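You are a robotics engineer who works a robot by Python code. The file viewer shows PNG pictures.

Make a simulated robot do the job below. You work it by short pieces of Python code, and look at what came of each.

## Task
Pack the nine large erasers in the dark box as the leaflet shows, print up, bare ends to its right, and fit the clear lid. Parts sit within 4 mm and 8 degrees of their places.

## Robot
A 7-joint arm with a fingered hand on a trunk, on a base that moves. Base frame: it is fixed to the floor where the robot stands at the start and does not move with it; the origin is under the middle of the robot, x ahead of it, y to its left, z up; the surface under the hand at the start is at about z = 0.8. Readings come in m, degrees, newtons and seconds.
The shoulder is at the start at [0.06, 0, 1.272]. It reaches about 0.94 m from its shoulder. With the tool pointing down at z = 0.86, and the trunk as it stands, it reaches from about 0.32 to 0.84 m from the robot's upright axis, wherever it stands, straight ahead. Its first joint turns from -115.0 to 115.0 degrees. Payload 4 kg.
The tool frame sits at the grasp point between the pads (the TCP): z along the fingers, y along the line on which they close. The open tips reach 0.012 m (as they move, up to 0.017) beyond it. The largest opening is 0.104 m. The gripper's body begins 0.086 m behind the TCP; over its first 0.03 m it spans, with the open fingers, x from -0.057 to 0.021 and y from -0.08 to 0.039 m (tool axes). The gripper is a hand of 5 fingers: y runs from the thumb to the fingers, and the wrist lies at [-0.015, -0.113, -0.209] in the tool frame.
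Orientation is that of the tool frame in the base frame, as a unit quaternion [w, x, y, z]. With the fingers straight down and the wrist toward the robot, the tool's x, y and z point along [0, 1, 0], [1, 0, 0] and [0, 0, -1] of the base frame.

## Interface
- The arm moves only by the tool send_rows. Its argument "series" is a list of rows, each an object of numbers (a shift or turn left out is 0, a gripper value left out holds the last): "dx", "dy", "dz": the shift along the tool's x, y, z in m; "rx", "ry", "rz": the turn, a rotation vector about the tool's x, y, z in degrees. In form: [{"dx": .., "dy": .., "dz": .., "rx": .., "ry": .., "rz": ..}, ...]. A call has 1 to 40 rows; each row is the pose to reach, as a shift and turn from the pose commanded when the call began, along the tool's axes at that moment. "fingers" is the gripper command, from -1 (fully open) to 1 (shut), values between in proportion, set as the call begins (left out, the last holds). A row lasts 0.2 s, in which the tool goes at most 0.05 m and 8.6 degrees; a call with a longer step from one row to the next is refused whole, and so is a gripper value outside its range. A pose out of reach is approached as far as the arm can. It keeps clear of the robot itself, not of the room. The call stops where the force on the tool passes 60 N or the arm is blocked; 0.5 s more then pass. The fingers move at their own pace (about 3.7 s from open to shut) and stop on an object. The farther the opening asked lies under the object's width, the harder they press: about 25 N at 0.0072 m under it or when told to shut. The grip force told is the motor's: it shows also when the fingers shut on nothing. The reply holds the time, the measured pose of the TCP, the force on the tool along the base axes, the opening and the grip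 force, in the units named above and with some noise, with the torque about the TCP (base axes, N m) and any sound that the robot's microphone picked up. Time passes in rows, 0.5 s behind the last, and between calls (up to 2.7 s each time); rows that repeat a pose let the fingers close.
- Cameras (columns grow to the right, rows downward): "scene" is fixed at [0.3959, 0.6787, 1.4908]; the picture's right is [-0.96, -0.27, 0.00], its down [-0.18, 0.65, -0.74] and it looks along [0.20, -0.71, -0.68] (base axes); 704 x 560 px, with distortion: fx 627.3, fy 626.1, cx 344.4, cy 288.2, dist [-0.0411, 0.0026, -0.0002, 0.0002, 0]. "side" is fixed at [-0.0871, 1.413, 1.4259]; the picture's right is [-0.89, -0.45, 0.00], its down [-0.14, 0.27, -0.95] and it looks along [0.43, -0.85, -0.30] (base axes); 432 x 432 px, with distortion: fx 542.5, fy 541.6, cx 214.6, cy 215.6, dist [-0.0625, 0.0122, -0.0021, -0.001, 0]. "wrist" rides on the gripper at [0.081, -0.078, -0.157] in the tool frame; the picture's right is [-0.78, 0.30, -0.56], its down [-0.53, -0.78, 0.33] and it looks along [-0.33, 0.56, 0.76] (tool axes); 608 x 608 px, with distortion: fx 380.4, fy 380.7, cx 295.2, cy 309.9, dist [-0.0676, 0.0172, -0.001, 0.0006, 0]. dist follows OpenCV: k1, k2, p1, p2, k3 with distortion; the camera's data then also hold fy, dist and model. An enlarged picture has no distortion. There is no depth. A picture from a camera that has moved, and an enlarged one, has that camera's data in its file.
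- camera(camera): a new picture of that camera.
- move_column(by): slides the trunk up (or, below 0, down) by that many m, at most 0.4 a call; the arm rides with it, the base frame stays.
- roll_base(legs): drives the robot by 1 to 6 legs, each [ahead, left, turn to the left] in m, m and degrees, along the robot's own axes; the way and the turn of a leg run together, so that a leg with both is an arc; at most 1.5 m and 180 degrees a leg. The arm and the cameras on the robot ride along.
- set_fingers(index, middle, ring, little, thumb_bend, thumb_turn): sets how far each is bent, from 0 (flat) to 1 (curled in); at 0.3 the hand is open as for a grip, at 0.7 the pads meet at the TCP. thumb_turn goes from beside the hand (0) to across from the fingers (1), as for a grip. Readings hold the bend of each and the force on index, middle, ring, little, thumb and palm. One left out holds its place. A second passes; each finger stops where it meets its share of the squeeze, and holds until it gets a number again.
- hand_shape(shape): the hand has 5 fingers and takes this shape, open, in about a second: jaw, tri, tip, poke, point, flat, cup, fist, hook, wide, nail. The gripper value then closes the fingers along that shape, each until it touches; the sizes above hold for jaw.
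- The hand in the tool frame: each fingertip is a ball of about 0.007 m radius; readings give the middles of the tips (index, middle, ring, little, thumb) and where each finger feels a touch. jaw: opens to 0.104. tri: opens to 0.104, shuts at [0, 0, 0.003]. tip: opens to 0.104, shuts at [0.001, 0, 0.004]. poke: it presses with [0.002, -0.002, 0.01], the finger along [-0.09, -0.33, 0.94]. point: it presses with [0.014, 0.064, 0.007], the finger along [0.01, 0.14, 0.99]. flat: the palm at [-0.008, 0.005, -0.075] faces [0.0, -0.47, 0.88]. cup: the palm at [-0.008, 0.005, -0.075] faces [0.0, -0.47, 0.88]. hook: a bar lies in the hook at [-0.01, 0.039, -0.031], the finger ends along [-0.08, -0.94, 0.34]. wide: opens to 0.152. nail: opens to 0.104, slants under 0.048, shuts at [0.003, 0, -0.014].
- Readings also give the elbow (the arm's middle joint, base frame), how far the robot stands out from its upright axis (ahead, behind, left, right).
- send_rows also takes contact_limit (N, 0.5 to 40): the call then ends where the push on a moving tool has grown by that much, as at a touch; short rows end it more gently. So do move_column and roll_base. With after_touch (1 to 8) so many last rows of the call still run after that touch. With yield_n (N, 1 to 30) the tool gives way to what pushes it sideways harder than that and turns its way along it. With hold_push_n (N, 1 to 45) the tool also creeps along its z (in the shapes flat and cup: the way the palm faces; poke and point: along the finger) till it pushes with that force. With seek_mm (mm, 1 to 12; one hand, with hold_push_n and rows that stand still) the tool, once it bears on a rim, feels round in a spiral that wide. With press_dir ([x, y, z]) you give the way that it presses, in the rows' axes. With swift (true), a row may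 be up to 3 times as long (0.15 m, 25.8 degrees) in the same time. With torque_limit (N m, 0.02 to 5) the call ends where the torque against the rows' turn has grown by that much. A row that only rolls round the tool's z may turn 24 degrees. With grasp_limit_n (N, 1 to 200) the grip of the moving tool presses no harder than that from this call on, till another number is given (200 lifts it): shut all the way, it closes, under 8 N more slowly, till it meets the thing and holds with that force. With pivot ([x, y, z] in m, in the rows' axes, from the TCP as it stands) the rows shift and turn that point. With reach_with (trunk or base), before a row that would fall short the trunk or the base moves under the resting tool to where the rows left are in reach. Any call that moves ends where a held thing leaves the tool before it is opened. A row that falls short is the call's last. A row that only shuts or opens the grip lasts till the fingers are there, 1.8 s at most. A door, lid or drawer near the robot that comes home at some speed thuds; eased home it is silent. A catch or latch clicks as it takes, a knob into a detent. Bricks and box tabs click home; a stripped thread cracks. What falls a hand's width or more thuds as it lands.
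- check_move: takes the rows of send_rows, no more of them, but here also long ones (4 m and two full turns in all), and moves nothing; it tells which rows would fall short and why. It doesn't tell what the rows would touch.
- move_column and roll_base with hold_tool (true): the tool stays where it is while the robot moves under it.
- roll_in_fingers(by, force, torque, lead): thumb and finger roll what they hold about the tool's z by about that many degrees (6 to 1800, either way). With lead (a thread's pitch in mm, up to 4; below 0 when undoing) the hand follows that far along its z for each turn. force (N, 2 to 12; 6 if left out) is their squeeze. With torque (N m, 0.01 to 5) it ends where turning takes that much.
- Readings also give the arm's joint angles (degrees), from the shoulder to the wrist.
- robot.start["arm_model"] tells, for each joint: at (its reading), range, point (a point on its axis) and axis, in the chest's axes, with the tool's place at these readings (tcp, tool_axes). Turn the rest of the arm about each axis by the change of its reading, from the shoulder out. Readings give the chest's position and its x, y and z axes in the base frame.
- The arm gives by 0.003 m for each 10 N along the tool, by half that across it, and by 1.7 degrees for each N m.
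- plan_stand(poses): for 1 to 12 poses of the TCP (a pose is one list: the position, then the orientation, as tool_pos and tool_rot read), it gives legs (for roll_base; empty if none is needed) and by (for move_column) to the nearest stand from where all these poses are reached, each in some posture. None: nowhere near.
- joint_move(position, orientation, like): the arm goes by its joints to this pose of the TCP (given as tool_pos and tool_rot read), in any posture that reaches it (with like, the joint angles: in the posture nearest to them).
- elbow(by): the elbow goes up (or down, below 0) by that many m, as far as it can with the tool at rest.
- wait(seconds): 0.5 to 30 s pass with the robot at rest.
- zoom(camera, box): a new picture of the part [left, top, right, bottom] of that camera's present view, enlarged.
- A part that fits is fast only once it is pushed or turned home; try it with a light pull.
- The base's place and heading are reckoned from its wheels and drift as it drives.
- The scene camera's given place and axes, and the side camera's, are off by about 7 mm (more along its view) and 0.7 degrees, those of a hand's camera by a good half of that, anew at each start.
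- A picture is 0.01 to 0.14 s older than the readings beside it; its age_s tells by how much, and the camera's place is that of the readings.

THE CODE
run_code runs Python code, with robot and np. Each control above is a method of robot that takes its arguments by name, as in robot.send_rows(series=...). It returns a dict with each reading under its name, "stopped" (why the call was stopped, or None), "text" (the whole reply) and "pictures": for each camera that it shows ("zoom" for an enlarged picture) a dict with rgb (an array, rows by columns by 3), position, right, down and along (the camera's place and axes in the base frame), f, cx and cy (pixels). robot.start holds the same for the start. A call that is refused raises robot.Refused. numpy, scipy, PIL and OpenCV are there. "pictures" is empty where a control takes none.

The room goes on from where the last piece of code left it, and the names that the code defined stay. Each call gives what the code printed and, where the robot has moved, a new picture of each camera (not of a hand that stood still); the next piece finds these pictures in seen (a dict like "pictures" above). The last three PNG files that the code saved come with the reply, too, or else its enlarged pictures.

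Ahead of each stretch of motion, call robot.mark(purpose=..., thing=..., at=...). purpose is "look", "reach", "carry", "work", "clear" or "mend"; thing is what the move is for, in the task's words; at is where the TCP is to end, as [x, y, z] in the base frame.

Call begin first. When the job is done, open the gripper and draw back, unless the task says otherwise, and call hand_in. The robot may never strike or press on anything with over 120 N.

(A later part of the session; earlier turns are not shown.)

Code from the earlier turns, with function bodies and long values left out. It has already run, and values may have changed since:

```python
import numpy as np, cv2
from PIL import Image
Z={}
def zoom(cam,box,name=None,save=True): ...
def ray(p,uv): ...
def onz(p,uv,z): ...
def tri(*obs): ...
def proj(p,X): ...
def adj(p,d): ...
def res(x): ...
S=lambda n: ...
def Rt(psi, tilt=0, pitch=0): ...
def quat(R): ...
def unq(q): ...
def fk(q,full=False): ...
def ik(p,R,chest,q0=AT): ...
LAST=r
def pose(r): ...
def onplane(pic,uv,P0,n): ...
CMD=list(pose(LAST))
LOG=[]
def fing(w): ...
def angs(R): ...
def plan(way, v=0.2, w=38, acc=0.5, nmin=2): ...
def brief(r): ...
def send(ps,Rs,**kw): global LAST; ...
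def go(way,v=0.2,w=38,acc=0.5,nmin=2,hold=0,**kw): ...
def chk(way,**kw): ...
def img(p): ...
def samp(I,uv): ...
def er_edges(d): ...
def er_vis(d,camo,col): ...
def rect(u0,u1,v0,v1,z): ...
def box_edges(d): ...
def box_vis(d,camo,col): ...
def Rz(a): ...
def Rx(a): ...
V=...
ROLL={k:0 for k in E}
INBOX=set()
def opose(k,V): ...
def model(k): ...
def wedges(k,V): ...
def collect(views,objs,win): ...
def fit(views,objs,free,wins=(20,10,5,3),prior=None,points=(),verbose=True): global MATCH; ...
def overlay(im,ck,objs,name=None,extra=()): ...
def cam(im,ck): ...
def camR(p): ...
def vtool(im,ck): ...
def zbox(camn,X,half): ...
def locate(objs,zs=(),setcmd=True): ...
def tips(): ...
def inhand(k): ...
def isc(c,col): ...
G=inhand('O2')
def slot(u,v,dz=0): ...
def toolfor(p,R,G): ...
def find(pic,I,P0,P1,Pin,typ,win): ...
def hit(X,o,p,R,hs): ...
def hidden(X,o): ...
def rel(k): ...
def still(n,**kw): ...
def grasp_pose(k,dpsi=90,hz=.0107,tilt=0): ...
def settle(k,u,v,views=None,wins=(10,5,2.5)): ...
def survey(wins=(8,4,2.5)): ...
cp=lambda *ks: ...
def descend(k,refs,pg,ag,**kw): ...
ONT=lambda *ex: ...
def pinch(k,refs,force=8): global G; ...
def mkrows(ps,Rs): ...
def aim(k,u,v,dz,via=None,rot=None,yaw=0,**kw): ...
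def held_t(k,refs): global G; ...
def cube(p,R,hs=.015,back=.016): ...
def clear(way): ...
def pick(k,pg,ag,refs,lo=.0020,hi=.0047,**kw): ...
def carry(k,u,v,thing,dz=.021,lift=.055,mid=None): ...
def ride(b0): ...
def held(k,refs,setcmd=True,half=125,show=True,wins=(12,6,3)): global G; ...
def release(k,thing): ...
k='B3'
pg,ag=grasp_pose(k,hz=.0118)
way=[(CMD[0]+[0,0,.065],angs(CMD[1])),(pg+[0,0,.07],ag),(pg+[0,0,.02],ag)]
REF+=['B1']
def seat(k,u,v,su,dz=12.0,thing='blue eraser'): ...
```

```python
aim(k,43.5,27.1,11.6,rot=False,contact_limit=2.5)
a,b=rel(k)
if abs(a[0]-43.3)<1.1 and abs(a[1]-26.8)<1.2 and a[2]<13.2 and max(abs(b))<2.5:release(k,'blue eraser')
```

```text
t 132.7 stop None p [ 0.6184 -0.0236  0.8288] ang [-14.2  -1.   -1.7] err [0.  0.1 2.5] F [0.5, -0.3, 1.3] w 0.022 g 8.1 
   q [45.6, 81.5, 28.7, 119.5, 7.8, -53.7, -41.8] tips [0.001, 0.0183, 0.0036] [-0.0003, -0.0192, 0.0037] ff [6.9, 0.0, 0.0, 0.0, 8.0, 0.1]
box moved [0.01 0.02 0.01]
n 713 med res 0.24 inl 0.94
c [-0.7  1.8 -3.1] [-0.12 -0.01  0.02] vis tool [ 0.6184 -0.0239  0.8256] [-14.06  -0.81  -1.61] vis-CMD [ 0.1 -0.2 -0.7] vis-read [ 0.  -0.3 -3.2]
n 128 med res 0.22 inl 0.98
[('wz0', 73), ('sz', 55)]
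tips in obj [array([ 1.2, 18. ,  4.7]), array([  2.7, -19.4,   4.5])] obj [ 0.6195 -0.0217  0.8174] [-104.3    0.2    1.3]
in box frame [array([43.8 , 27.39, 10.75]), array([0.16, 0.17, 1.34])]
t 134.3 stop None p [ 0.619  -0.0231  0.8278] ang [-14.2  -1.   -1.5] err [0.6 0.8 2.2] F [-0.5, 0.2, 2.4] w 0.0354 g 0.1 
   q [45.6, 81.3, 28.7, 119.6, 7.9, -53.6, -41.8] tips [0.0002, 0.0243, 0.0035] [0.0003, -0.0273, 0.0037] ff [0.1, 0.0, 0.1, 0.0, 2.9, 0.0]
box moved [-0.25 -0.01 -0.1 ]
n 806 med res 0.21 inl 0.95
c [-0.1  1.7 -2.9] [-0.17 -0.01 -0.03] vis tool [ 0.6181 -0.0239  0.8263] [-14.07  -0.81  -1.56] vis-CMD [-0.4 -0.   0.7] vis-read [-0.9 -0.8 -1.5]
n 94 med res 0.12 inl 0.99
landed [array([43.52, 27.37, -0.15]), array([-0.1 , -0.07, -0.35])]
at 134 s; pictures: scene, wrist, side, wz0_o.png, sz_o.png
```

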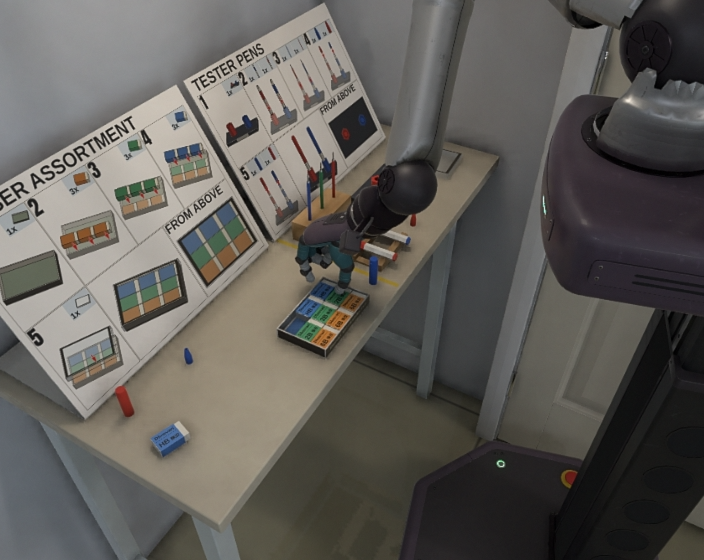

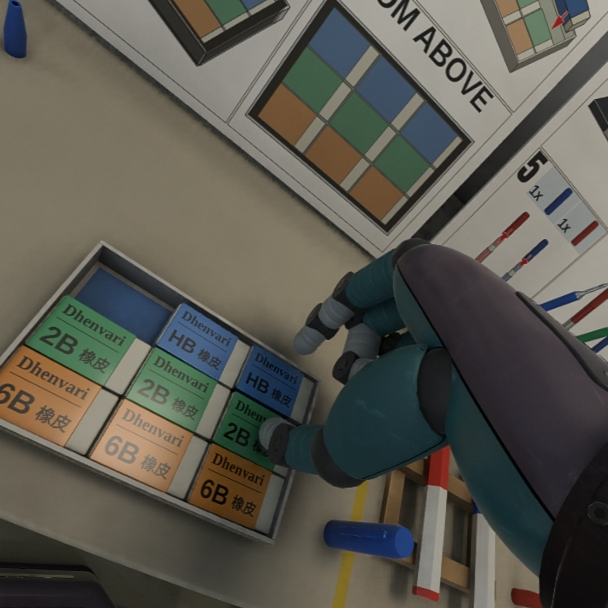

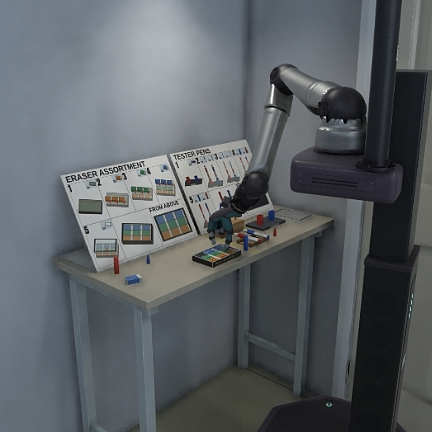

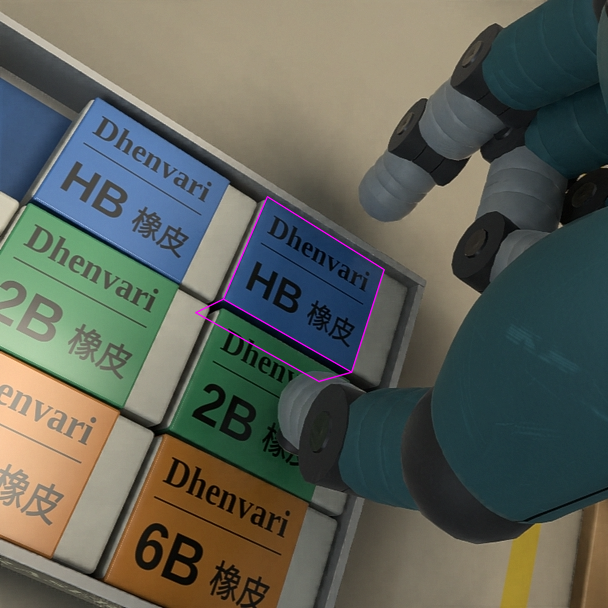

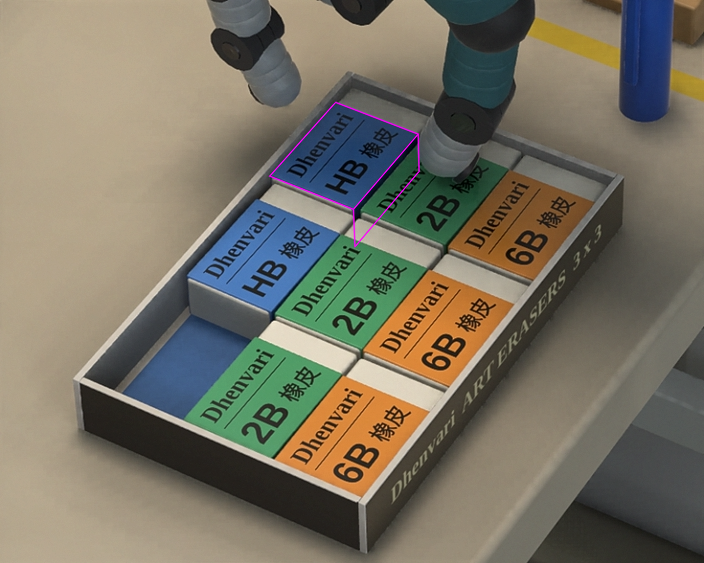

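```python
k='B2';pg,ag=grasp_pose(k,hz=.0116)
way=[(CMD[0]+[0,0,.055],angs(CMD[1])),(pg+[0,0,.07],ag),(pg+[0,0,.02],ag)];chk(way)
robot.mark(purpose='reach',thing='blue eraser',at=list(map(float,pg)))
go(way,v=.25)
locate(ONT(),[(opose(k,V)[0],90)])
ok=pick(k,pg,ag,ONT(),lo=.0026,hi=.0051);print(G[0])
```

```text
12 every row is in reach
fingertips at the last pose, as now bent (base frame): [[0.753, 0.275, 0.83], [0.724, 0.283, 0.882], [0.712, 0.271, 0.89], [0.706, 0.263, 0.896], [0.709, 0.303, 0.83]]
t 137.8 stop None p [0.7335 0.2872 0.8309] ang [-32.6  -0.    0.3] err [ 1.6 -4.5 -1.3] F [-0.4, -0.3, 0.3] w 0.0372 g 0.1 
   q [-3.3, 92.7, 52.2, 80.0, 59.8, -73.2, -48.3] tips [0.0002, 0.0243, 0.0035] [-0.0004, -0.0265, 0.0029] ff [0.0, 0.1, 0.0, 0.1, 0.0, 0.0]
n 149 med res 0.1 inl 0.97
c [ 1.2  4.4 -2.7] [0.01 0.   0.05] vis tool [0.7318 0.2903 0.8291] [-32.65  -0.07   0.36] vis-CMD [-0.1 -1.4 -3. ] vis-read [-1.7  3.1 -1.8]
t 138.9 stop None p [0.7321 0.29   0.8159] ang [-32.6  -0.1  -0.6] err [ 0.2 -1.7  3.7] F [0.4, -0.1, -0.2] w 0.0372 g 0.1 
   q [-4.7, 94.4, 51.2, 78.0, 58.7, -72.8, -47.4] tips [0.0002, 0.0243, 0.0035] [-0.0004, -0.0265, 0.0029] ff [0.1, 0.0, 0.0, 0.0, 0.0, 0.1]
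n 179 med res 0.13 inl 0.98
c [ 0.3  5.  -3.1] [0.02 0.01 0.03] vis tool [0.7315 0.2925 0.814 ] [-32.56  -0.    -0.43] vis-CMD [-0.5  0.8  1.9] vis-read [-0.6  2.5 -1.9]
tips in obj [array([-0.5, 24. ,  6.5]), array([  0.2, -26.8,   6.7])]
t 139.7 stop None p [0.7326 0.2902 0.8157] ang [-32.6  -0.1  -0.6] err [ 0.7 -1.5  3.5] F [0.6, 0.7, -2.0] w 0.0372 g 0.1 
   q [-4.7, 94.5, 51.1, 77.9, 58.7, -72.7, -47.3] tips [0.0002, 0.0243, 0.0035] [-0.0004, -0.0265, 0.0029] ff [0.0, 0.1, 0.0, 0.0, 0.0, 0.0]
n 182 med res 0.12 inl 0.98
c [ 0.1  3.6 -3.2] [0.02 0.02 0.03] vis tool [0.7315 0.2923 0.8128] [-32.57   0.03  -0.45] vis-CMD [-0.4  0.6  0.7] vis-read [-1.1  2.1 -2.9]
zi 0.005238844365826445
[0.0023 0.0002 0.0083]
at 140 s; pictures: scene, wrist, side, wz0_o.png, sz_o.png
```

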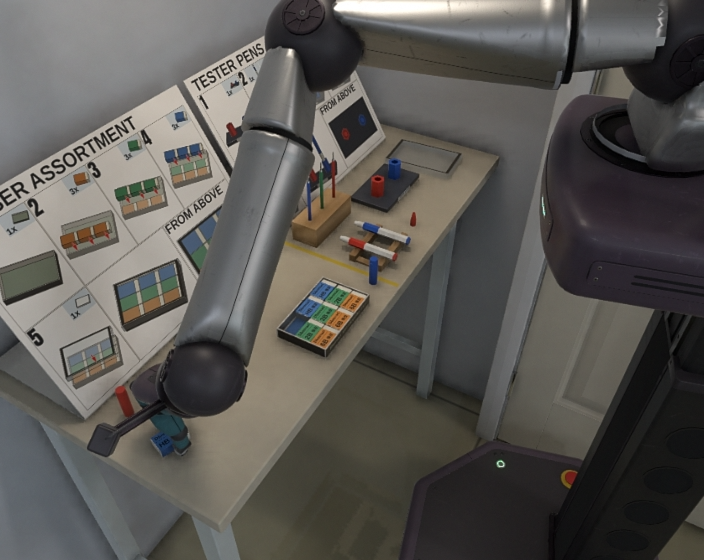

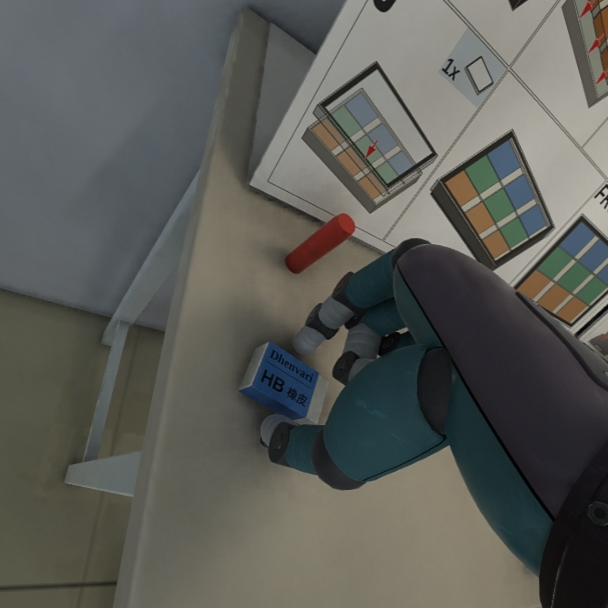

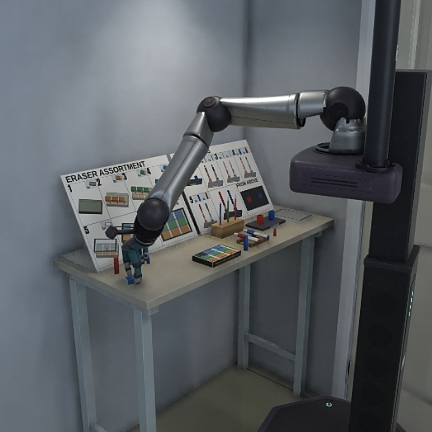

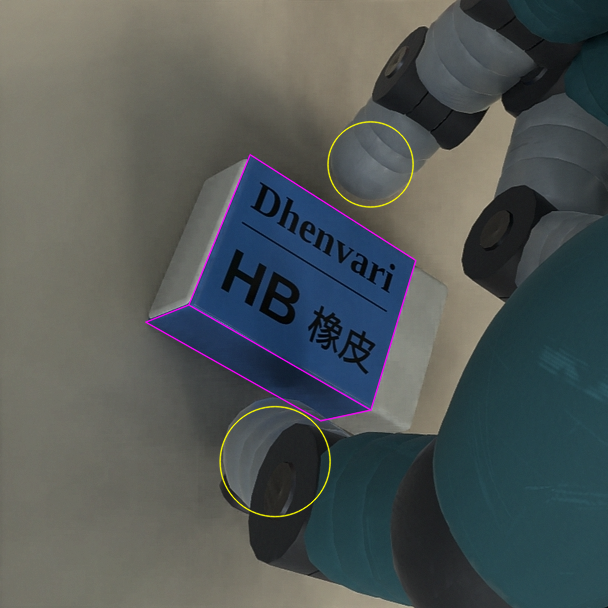

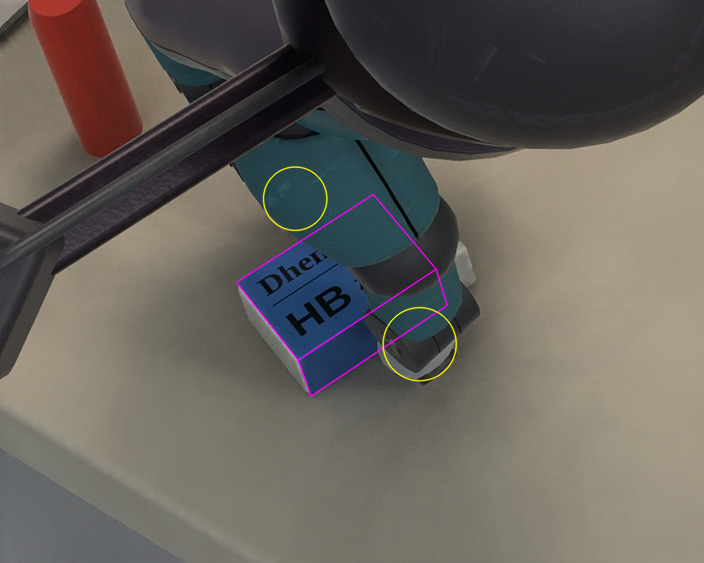

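```python
pinch(k,[]);survey(wins=(4,2.5))
assert .019<LAST['gripper_width']<.027
REF=['box','O1','O2','O3','G3','G1','G2','B1','B3']
carry(k,-43,26.6,'blue eraser',dz=.024,lift=.06);print(G[0])
```

```text
t 141.6 stop None p [0.7325 0.2903 0.8156] ang [-32.6  -0.1  -0.6] err [ 1.  -2.   2.8] F [0.4, 0.5, -0.3] w 0.0219 g 8.6 
   q [-4.7, 94.5, 51.1, 77.9, 58.7, -72.7, -47.3] tips [-0.0006, 0.0176, 0.0043] [0.0002, -0.0198, 0.0024] ff [6.8, 0.0, 0.0, 0.1, 6.7, 0.0]
[[-0.0007, 0.0121, 0.0036], None, None, None, [0.001, -0.0138, 0.0027]]
n 148 med res 0.31 inl 0.99
tips in obj [array([-0.1, 18.2,  4.6]), array([ -0.4, -19.3,   5.8])] obj [0.7308 0.2922 0.8043] [-123.3   -0.3   -0.6]
box moved [ 0.09 -0.02  0.04]
n 309 med res 0.12 inl 1.0
B1 [ 0.22 25.86] -0.82 [42]
B3 [43.41 27.32] -0.02 [44]
G1 [-42.99  -1.02] -0.47 [30]
G2 [43.64 -0.47] -0.54 [42]
G3 [ 0.06 -0.93] 0.29 [41]
O1 [-43.51 -27.71] 0.03 [29]
O2 [ -0.1  -27.54] -0.14 [41]
O3 [ 43.35 -27.26] 0.42 [40]
[0.6409 0.0628 0.8392] [-13.8145  -0.2694  -1.0816]
t 144.7 stop None p [0.6402 0.0592 0.8422] ang [-13.8  -0.   -0.9] err [-0.7 -3.6  3. ] F [0.0, -0.3, -0.2] w 0.0219 g 8.4 
   q [31.6, 81.0, 34.4, 118.3, 22.9, -59.2, -42.4] tips [0.0008, 0.0176, 0.0036] [0.0002, -0.0198, 0.0024] ff [6.7, 0.0, 0.1, 0.0, 6.7, 0.0]
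box moved [-0.02  0.03  0.01]
n 547 med res 0.26 inl 0.99
c [ 0.1  2.5 -1.6] [-0.08 -0.01  0.05] vis tool [0.6395 0.0588 0.8383] [-13.83  -0.06  -0.74] vis-CMD [-1.4 -4.  -0.9] vis-read [-0.7 -0.4 -3.9]
n 113 med res 0.17 inl 0.99
[('wz0', 60), ('sz', 53)]
tips in obj [array([-0.8, 18.4,  4.8]), array([ -0.3, -19. ,   5.3])] obj [0.6388 0.0589 0.8302] [-103.8    0.    -0.3]
in box frame [array([-39.14,  26.05,  23.57]), array([ 0.77,  0.04, -0.31])]
[-0.0001 -0.0009  0.0081]
at 145 s; pictures: scene, wrist, side, sb_o.png, wz0_o.png, sz_o.png
```

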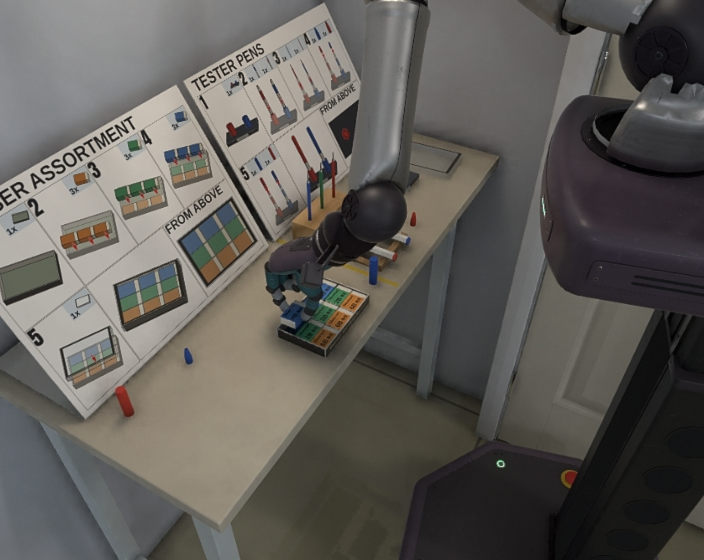

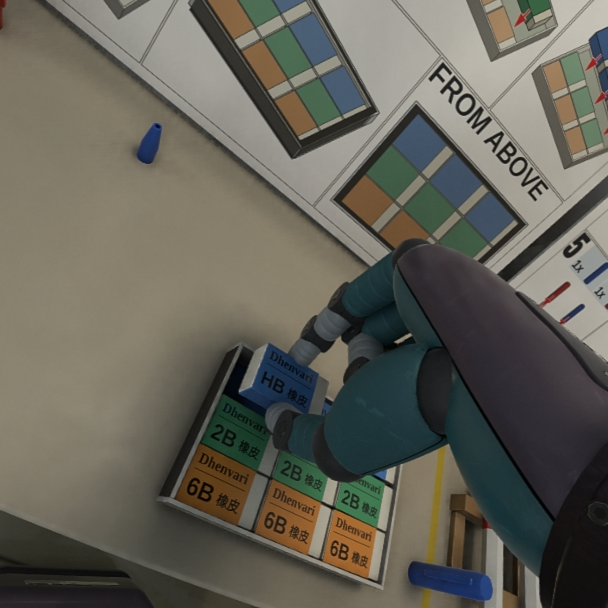

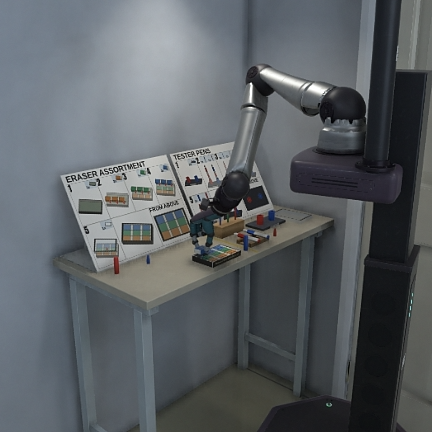

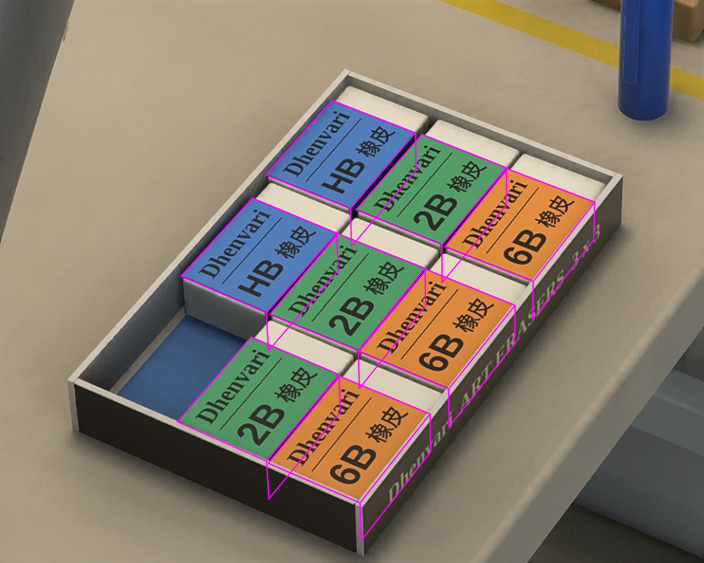

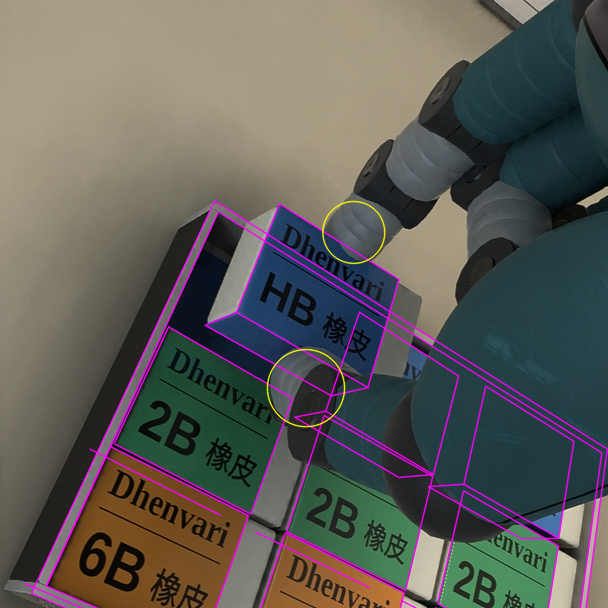

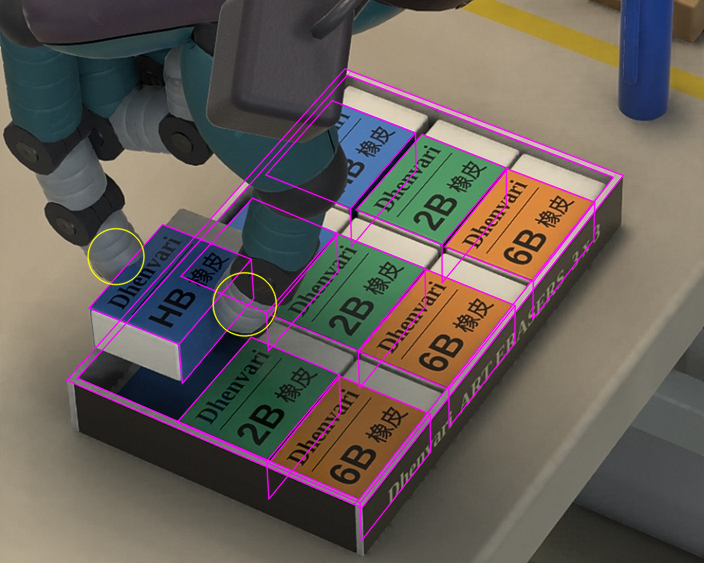

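```python
seat(k,-43.0,26.6,-1,dz=11.7)
```

```text
t 146.3 stop None p [0.6441 0.0659 0.8331] ang [-14.3  -0.5  -1.2] err [3.6 3.7 3.1] F [0.7, 0.7, -0.2] w 0.0219 g 8.2 
   q [30.2, 82.8, 34.4, 116.8, 22.9, -60.4, -41.6] tips [0.0008, 0.0176, 0.0036] [0.0002, -0.0198, 0.0024] ff [6.9, 0.1, 0.0, 0.0, 6.8, 0.0]
box moved [-0.01 -0.   -0.01]
n 453 med res 0.26 inl 0.99
c [ 0.   1.1 -2.1] [-0.05 -0.02  0.08] vis tool [0.6428 0.0669 0.8301] [-14.33  -0.24  -1.13] vis-CMD [2.3 4.7 0.1] vis-read [-1.3  1.  -3. ]
n 127 med res 0.21 inl 1.0
[('wz0', 69), ('sz', 58)]
tips in obj [array([-0.8, 18.4,  4.7]), array([ -0.2, -19.1,   5.3])] obj [0.6422 0.0672 0.8221] [-104.4    1.4    0.1]
in box frame [array([-47.99,  27.29,  15.45]), array([0.19, 1.39, 0.13])]
t 147.2 stop None p [0.6413 0.0611 0.8322] ang [-14.3  -0.5  -1.2] err [ 0.4 -1.1  2.9] F [0.6, 1.0, -0.4] w 0.0219 g 7.6 
   q [30.8, 82.7, 34.0, 117.1, 22.1, -60.1, -41.4] tips [0.0008, 0.0176, 0.0036] [0.0002, -0.0198, 0.0024] ff [6.7, 0.1, 0.0, 0.1, 6.9, 0.0]
box moved [0.   0.   0.01]
n 490 med res 0.32 inl 0.99
c [-0.4  1.3 -4. ] [-0.04 -0.01  0.09] vis tool [0.6411 0.0619 0.8297] [-14.39  -0.25  -1.21] vis-CMD [ 0.2 -0.4  0.4] vis-read [-0.2  0.8 -2.5]
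n 129 med res 0.19 inl 1.0
[('wz0', 70), ('sz', 59)]
tips in obj [array([-0.8, 18.3,  5. ]), array([ -0.3, -19.1,   5.4])] obj [0.6405 0.062  0.8215] [-104.3    0.2    0.1]
in box frame [array([-42.54,  26.96,  14.79]), array([0.25, 0.22, 0.09])]
t 148.0 stop None p [0.6415 0.061  0.8288] ang [-14.3  -0.5  -1.2] err [ 0.6 -1.4  2.2] F [-0.9, 0.4, 0.3] w 0.0219 g 8.0 
   q [30.8, 83.2, 33.7, 116.8, 21.7, -60.1, -41.2] tips [0.0008, 0.0176, 0.0036] [0.0002, -0.0198, 0.0024] ff [6.7, 0.1, 0.0, 0.0, 6.7, 0.1]
box moved [-0.    0.02  0.02]
n 489 med res 0.29 inl 0.99
c [-0.2  3.  -2.6] [-0.05 -0.04  0.01] vis tool [0.6408 0.0615 0.8264] [-14.32  -0.25  -1.14] vis-CMD [-0.  -0.9 -0.1] vis-read [-0.7  0.5 -2.4]
n 127 med res 0.21 inl 0.99
[('wz0', 69), ('sz', 58)]
tips in obj [array([-0.7, 18.4,  4.7]), array([ -0.2, -19. ,   5.1])] obj [0.6401 0.0618 0.8185] [-104.2    0.3   -0.1]
in box frame [array([-42.23,  26.67,  11.82]), array([ 0.35,  0.29, -0.07])]
t 149.6 stop None p [0.6415 0.061  0.8288] ang [-14.3  -0.5  -1.2] err [ 0.7 -0.5  2.4] F [-0.2, 0.4, -0.2] w 0.0368 g 0.1 
   q [30.8, 83.2, 33.7, 116.8, 21.7, -60.1, -41.2] tips [0.0006, 0.0255, 0.0038] [0.0001, -0.0257, 0.0033] ff [0.0, 0.1, 0.0, 0.0, 0.1, 0.0]
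box moved [ 0.   -0.01 -0.01]
n 527 med res 0.27 inl 0.99
c [-0.2  3.  -2.4] [-0.02 -0.07  0.01] vis tool [0.6408 0.0615 0.8266] [-14.33  -0.28  -1.16] vis-CMD [ 0.  -0.   0.1] vis-read [-0.7  0.5 -2.2]
n 84 med res 0.3 inl 0.96
landed [array([-41.85,  26.57,  -0.77]), array([0.63, 0.96, 0.36])]
at 150 s; pictures: scene, wrist, side, wz0_o.png, sz_o.png
```

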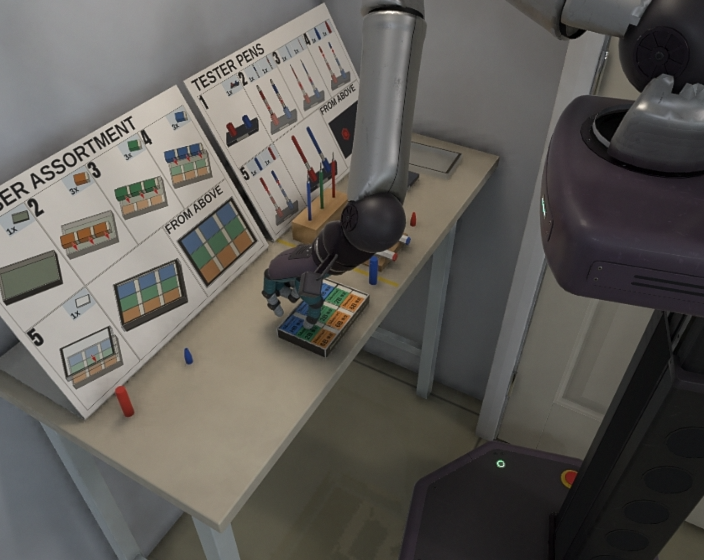

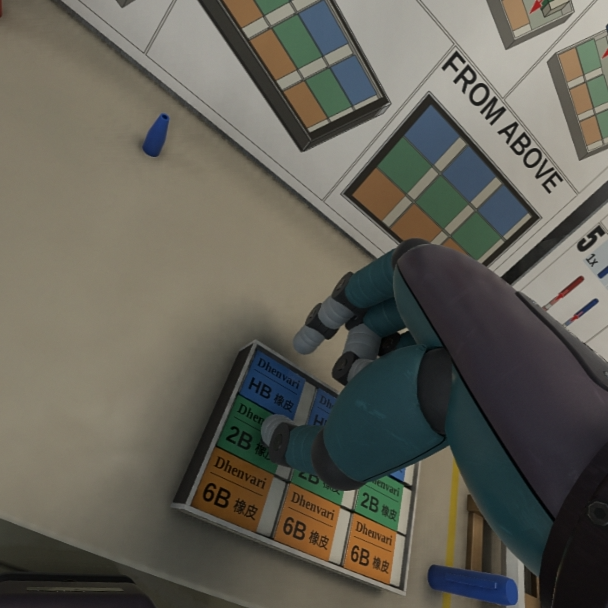

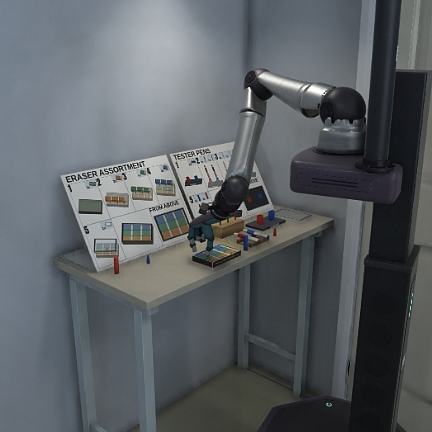

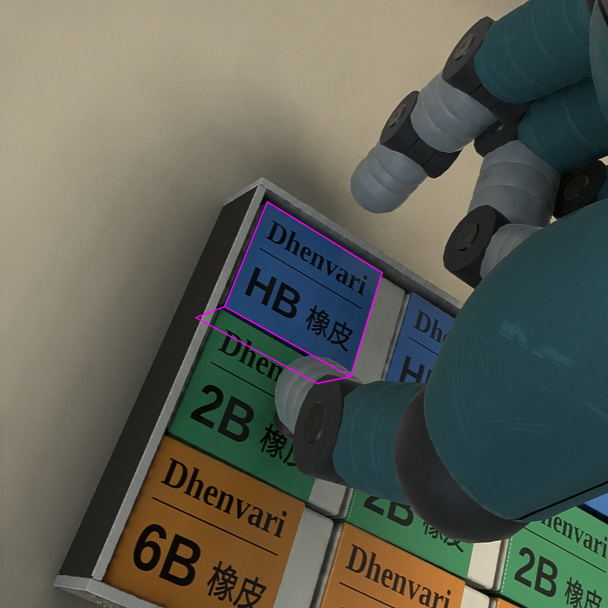

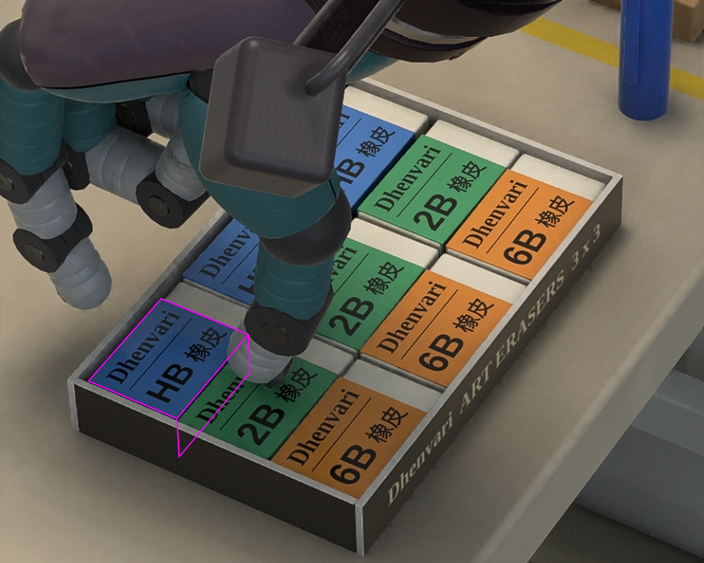

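```python
print(INBOX)
for r in LOG[-8:]:print(r['t'],r['chest position'],r['chest axes'][2])
def lid_edges(d):
    L,W,H,Li,Wi=d;return np.array(rect(-L/2,L/2,-W/2,W/2,H)+rect(-Li/2,Li/2,-Wi/2,Wi/2,H))
def lid_vis(d,camo,col):
    e=lid_edges(d);out=[]
    for i in range(4):out+=[(i,e[i+4].mean(0),'dark'),(i+4,e[i].mean(0),'dark')]
    return out
c=np.array([onz(cam('lid_s','scene'),u,V['zt'][0]+.0134) for u in[(462,349),(545,229),(191,144),(94,256)]]);a=c[0]+c[1]-c[2]-c[3]
V['lid']=np.r_[c.mean(0)[:2],np.arctan2(a[1],a[0])-2*np.pi];V['ld']=np.array([.136,.0875,.0134,.124,.0805])
fit([('lid_s','scene')],['lid'],['lid','ld'],wins=(6,3),prior=lambda U:np.array([(U['ld'][2]-.0134)/1e-4]))
zoom('wrist',[215,135,395,315],'tmp',0)
fit([('lid_s','scene'),('lid_w','c0'),('lid_w3','c3')],['lid'],['lid','ld'],wins=(6,3,2.5));print(V['lid'],np.degrees(V['lid'][2]),V['ld'])
pl,Rl=opose('lid',V)
for n,uv,z in(('base corner',(186,479),.008),('base corner2',(8,131),.008),('table edge',(403,0),0),('table edge2',(604,380),0),('skirt foot',(36,131),0)):
    print(n,Rl.T@(onz(cam('lid_w3','c3'),uv,V['zt'][0]+z)-pl))
overlay('lid_s','scene',['lid']);overlay('lid_w3','c3',['lid'])
I=Z['lid_w3']['rgb'][50:250,10:210].astype(float);Image.fromarray(np.clip((I-40)*3,0,255).astype(np.uint8)).resize((600,600),Image.BICUBIC).save('crop.png')
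```

```text
{'O2', 'B1', 'G2', 'B3', 'O3', 'G1', 'G3', 'B2', 'O1'}
138.9 [0.1844, 0.0417, 1.2727] [0.0019, 0.0013, 1.0]
139.7 [0.1844, 0.0417, 1.2727] [0.0019, 0.0013, 1.0]
141.6 [0.1844, 0.0418, 1.2727] [0.0019, 0.0013, 1.0]
144.7 [0.1859, 0.0398, 1.2723] [0.0016, 0.0002, 1.0]
146.3 [0.1859, 0.0398, 1.2723] [0.0016, 0.0002, 1.0]
147.2 [0.1859, 0.0397, 1.2723] [0.0016, 0.0001, 1.0]
148.0 [0.186, 0.0398, 1.2723] [0.0016, 0.0002, 1.0]
149.6 [0.1859, 0.0398, 1.2723] [0.0016, 0.0002, 1.0]
n 261 med res 0.02 inl 0.99
n 726 med res 0.21 inl 1.0
[ 0.5347 -0.4697 -3.3401] -191.37394017197843 [0.1358 0.0872 0.0138 0.1238 0.0813]
base corner [ 0.0154 -0.0631  0.008 ]
base corner2 [-0.0654 -0.0582  0.008 ]
table edge [-0.0906  0.1066  0.    ]
table edge2 [0.0364 0.0975 0.    ]
skirt foot [-0.0689 -0.0444  0.    ]
at 150 s; pictures: lid_s_o.png, lid_w3_o.png, crop.png
```

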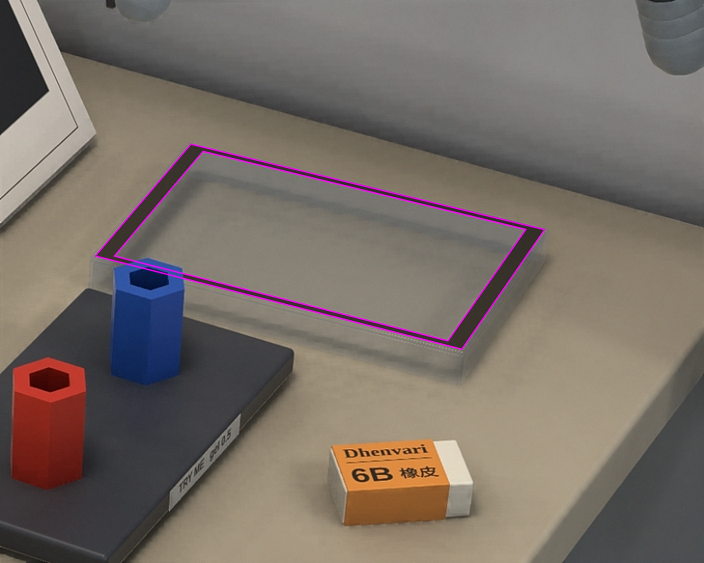

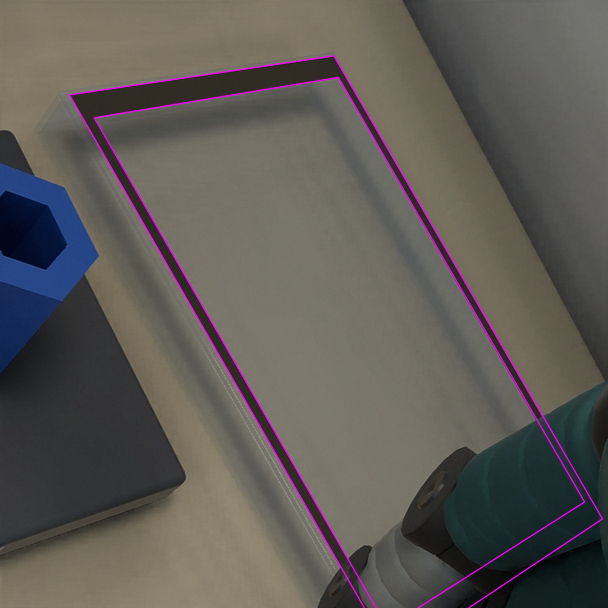

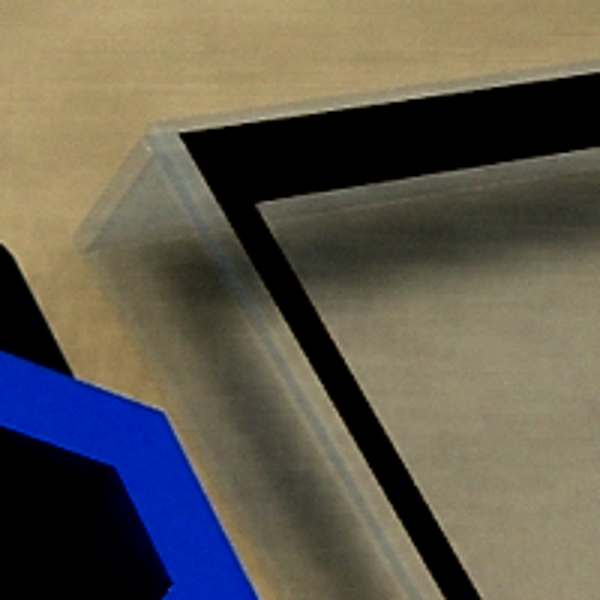

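```python
psi=np.degrees(V['lid'][2])+90;ag=(psi,0)
pg=pl+Rl@[.024,.002,.0132];print(pg,psi)
way=[(CMD[0]+[0,0,.07],angs(CMD[1])),(np.r_[.53,-.08,.94],(-45,0)),(pg+[0,.01,.13],ag),(pg+[0,0,.04],ag)];chk(way+[(pg,ag)]);clear(way+[(pg,ag)])
robot.mark(purpose='reach',thing='clear lid',at=list(map(float,pg)))
go(way,v=.25,fingers=-1)
LAST=robot.hand_shape(shape='tri');print(LAST['text'])
locate(['lid'],[(pl+Rl@[-.03,0,.01],130)])
survey(wins=(4,2.5))
def tips3():
    p,R=vtool('wcur','c');return [(p+R@LAST['fingertips'][i],.007 if i<4 else .0078) for i in(0,1,4)]
overlay('wz0','c',['lid'],extra=tips3());zoom('scene',zbox('scene',pl+[0,0,.02],47),'sz',0);overlay('sz','scene',['lid'],extra=tips3())
print([(Rl.T@(X-pl)*1000).round(1) for X,_ in tips3()])
```

```text
[ 0.5108 -0.4669  0.8106] -101.37394017197843
21 every row is in reach
fingertips at the last pose, as now bent (base frame): [[0.504, -0.485, 0.809], [0.501, -0.454, 0.86], [0.485, -0.449, 0.869], [0.474, -0.445, 0.875], [0.514, -0.435, 0.81]]
cam-leaflet, wrist-leaflet, cam-table [0.121 0.193 0.166]
t 154.1 stop None p [ 0.5097 -0.4587  0.8543] ang [-101.6   -0.1    0. ] err [-1.1  8.2  3.7] F [0.4, -0.3, 0.3] w 0.0973 g 0.0 
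   q [70.5, 74.4, 22.1, 85.3, 70.4, -41.8, -47.0] tips [-0.0002, 0.0569, 0.003] [0.0006, -0.0594, 0.0023] ff [0.0, 0.1, 0.1, 0.0, 0.1, 0.0]
t: 155.1
tool_pos: [0.5101, -0.4586, 0.8544]
tool_rot: [0.0, 0.995, -0.101, 0.001]
wrist_force: [0.8, -0.2, 0.1]
wrist_torque: [-0.01, 0.0, -0.05]
gripper_width: 0.0973
grasp_force: 0.0
shape: tri
bend: [0.31, 0.33, 0.95, 0.96, 0.34, 0.97]
finger forces: [0.0, 0.0, 0.0, 0.0, 0.0, 0.0]
fingertips: [[0.0082, 0.0572, 0.0041], [-0.009, 0.0549, 0.0056], [-0.0249, -0.0067, -0.055], [-0.037, -0.0078, -0.0621], [0.0006, -0.0594, 0.0023]]
joint angles: [70.4, 74.4, 22.1, 85.2, 70.5, -41.9, -47.0]
elbow: [0.3549, -0.2787, 1.3672]
trunk travel left (down, up): [-0.852, 0.138]
robot x, y, heading: [0.183, 0.038, 0.2]
stands out: [0.396, 0.276, 0.276, 0.571]
chest position: [0.1842, 0.0395, 1.2723]
chest axes: [[1.0, -0.0025, -0.0009], [0.0025, 1.0, 0.0012], [0.0009, -0.0012, 1.0]]
n 461 med res 0.1 inl 1.0
c [ 2.5 -6.5 -1.7] [0.   0.01 0.04] vis tool [ 0.5096 -0.4645  0.8505] [-101.77    0.02   -0.06] vis-CMD [-1.2  2.4 -0.1] vis-read [-0.5 -5.9 -3.9]
box moved [ 0.03 -0.03 -0.02]
n 345 med res 0.1 inl 1.0
B1 [ 0.23 25.86] -0.81 [42]
B2 [-42.42  26.1 ] 0.23 [29]
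B3 [43.42 27.33] -0.01 [51]
G1 [-42.99  -1.  ] -0.46 [30]
G2 [43.64 -0.47] -0.54 [42]
G3 [ 0.06 -0.93] 0.29 [41]
O1 [-43.51 -27.71] 0.04 [29]
O2 [ -0.09 -27.54] -0.13 [41]
O3 [ 43.36 -27.26] 0.43 [40]
[array([17.8, 57.1, 49.1]), array([35. , 54.7, 47.6]), array([ 24.6, -59.5,  50.8])]
at 157 s; pictures: scene, wrist, side, sb_o.png, wz0_o.png, sz_o.png
```

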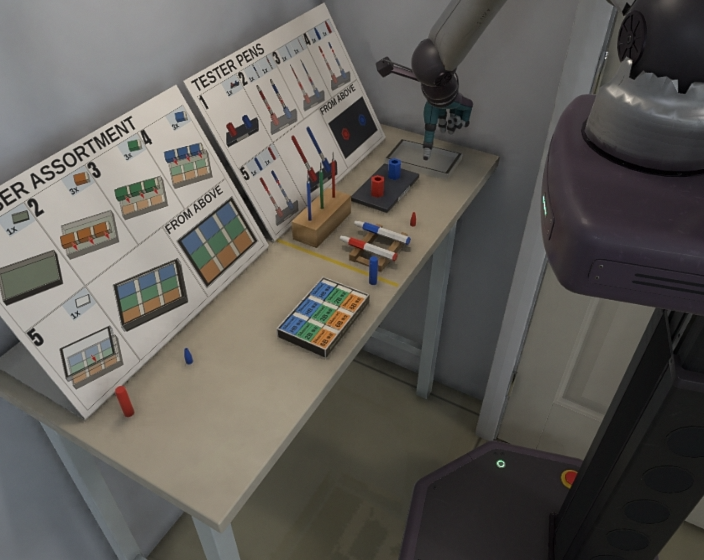

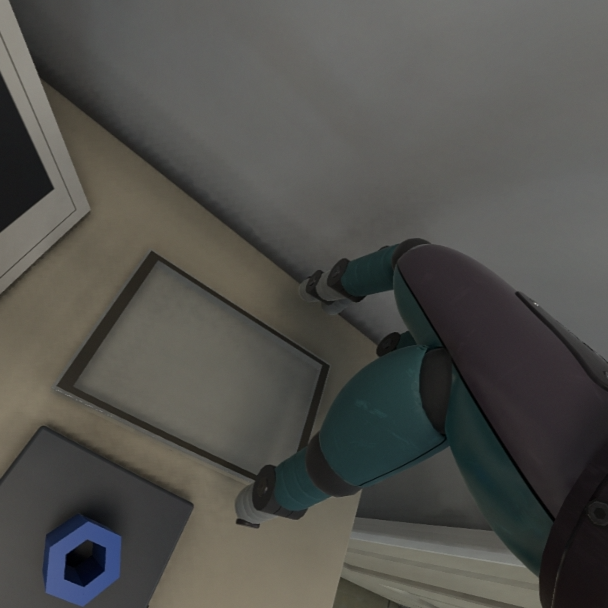

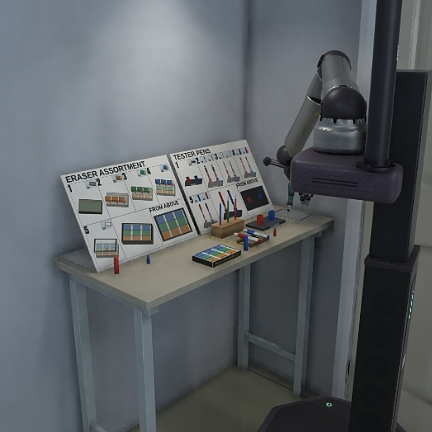

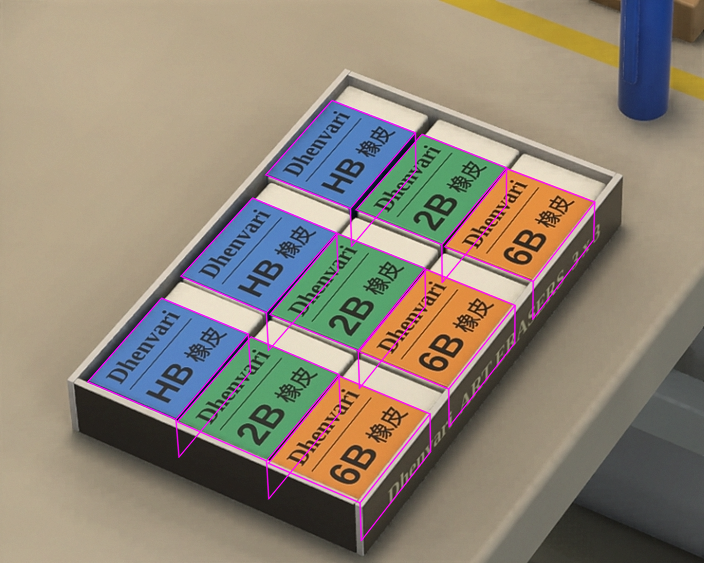

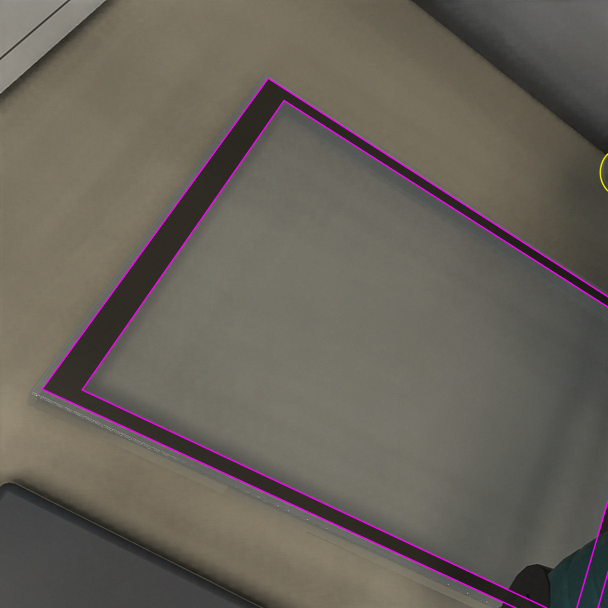

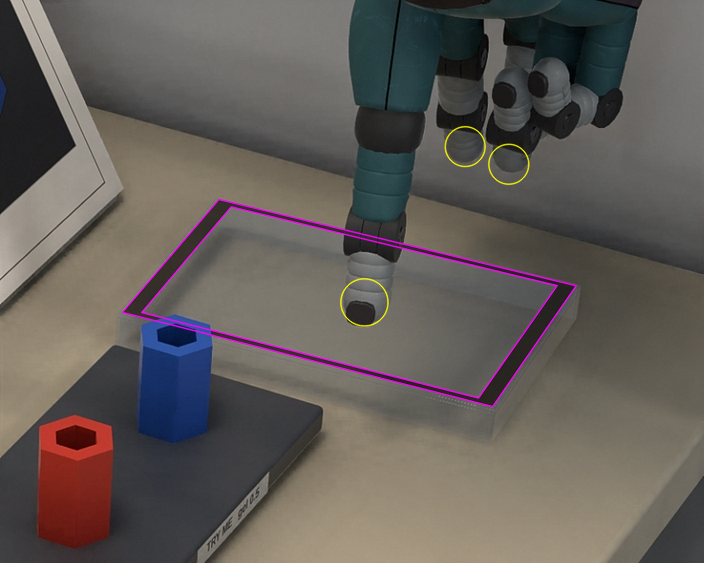

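```python
pg=pl+Rl@[.0245,.0018,.0145]
go([(pg+[0,0,.018],ag),(pg,ag)],v=.05,contact_limit=4)
locate(['lid'],[(pl+Rl@[0,0,.01],160)]);print([(Rl.T@(X-pl)*1000).round(1) for X,_ in tips3()])
overlay('wz0','c',['lid'],extra=tips3());zoom('scene',zbox('scene',pl+[0,0,.02],47),'sz',0);overlay('sz','scene',['lid'],extra=tips3())
```

```text
t 161.2 stop None p [ 0.5103 -0.462   0.8149] ang [-101.3    0.     0.1] err [-0.   4.7  3. ] F [0.1, -0.1, -0.2] w 0.0977 g 0.2 
   q [69.4, 80.1, 20.5, 80.5, 67.8, -40.6, -45.2] tips [0.0082, 0.0572, 0.0041] [0.0006, -0.0594, 0.0023] ff [0.0, 0.0, 0.0, 0.1, 0.0, 0.1]
n 315 med res 0.18 inl 0.98
c [ 2.4 -4.4  1.4] [-0.02  0.05  0.06] vis tool [ 0.51   -0.4645  0.8145] [-101.27    0.04    0.09] vis-CMD [-0.4  2.2  2.6] vis-read [-0.3 -2.5 -0.4]
[array([17. , 56.9, 12.9]), array([33.1, 59.3, 13. ]), array([ 24.8, -59.7,  14.9])]
at 162 s; pictures: scene, wrist, side, wz0_o.png, sz_o.png
```

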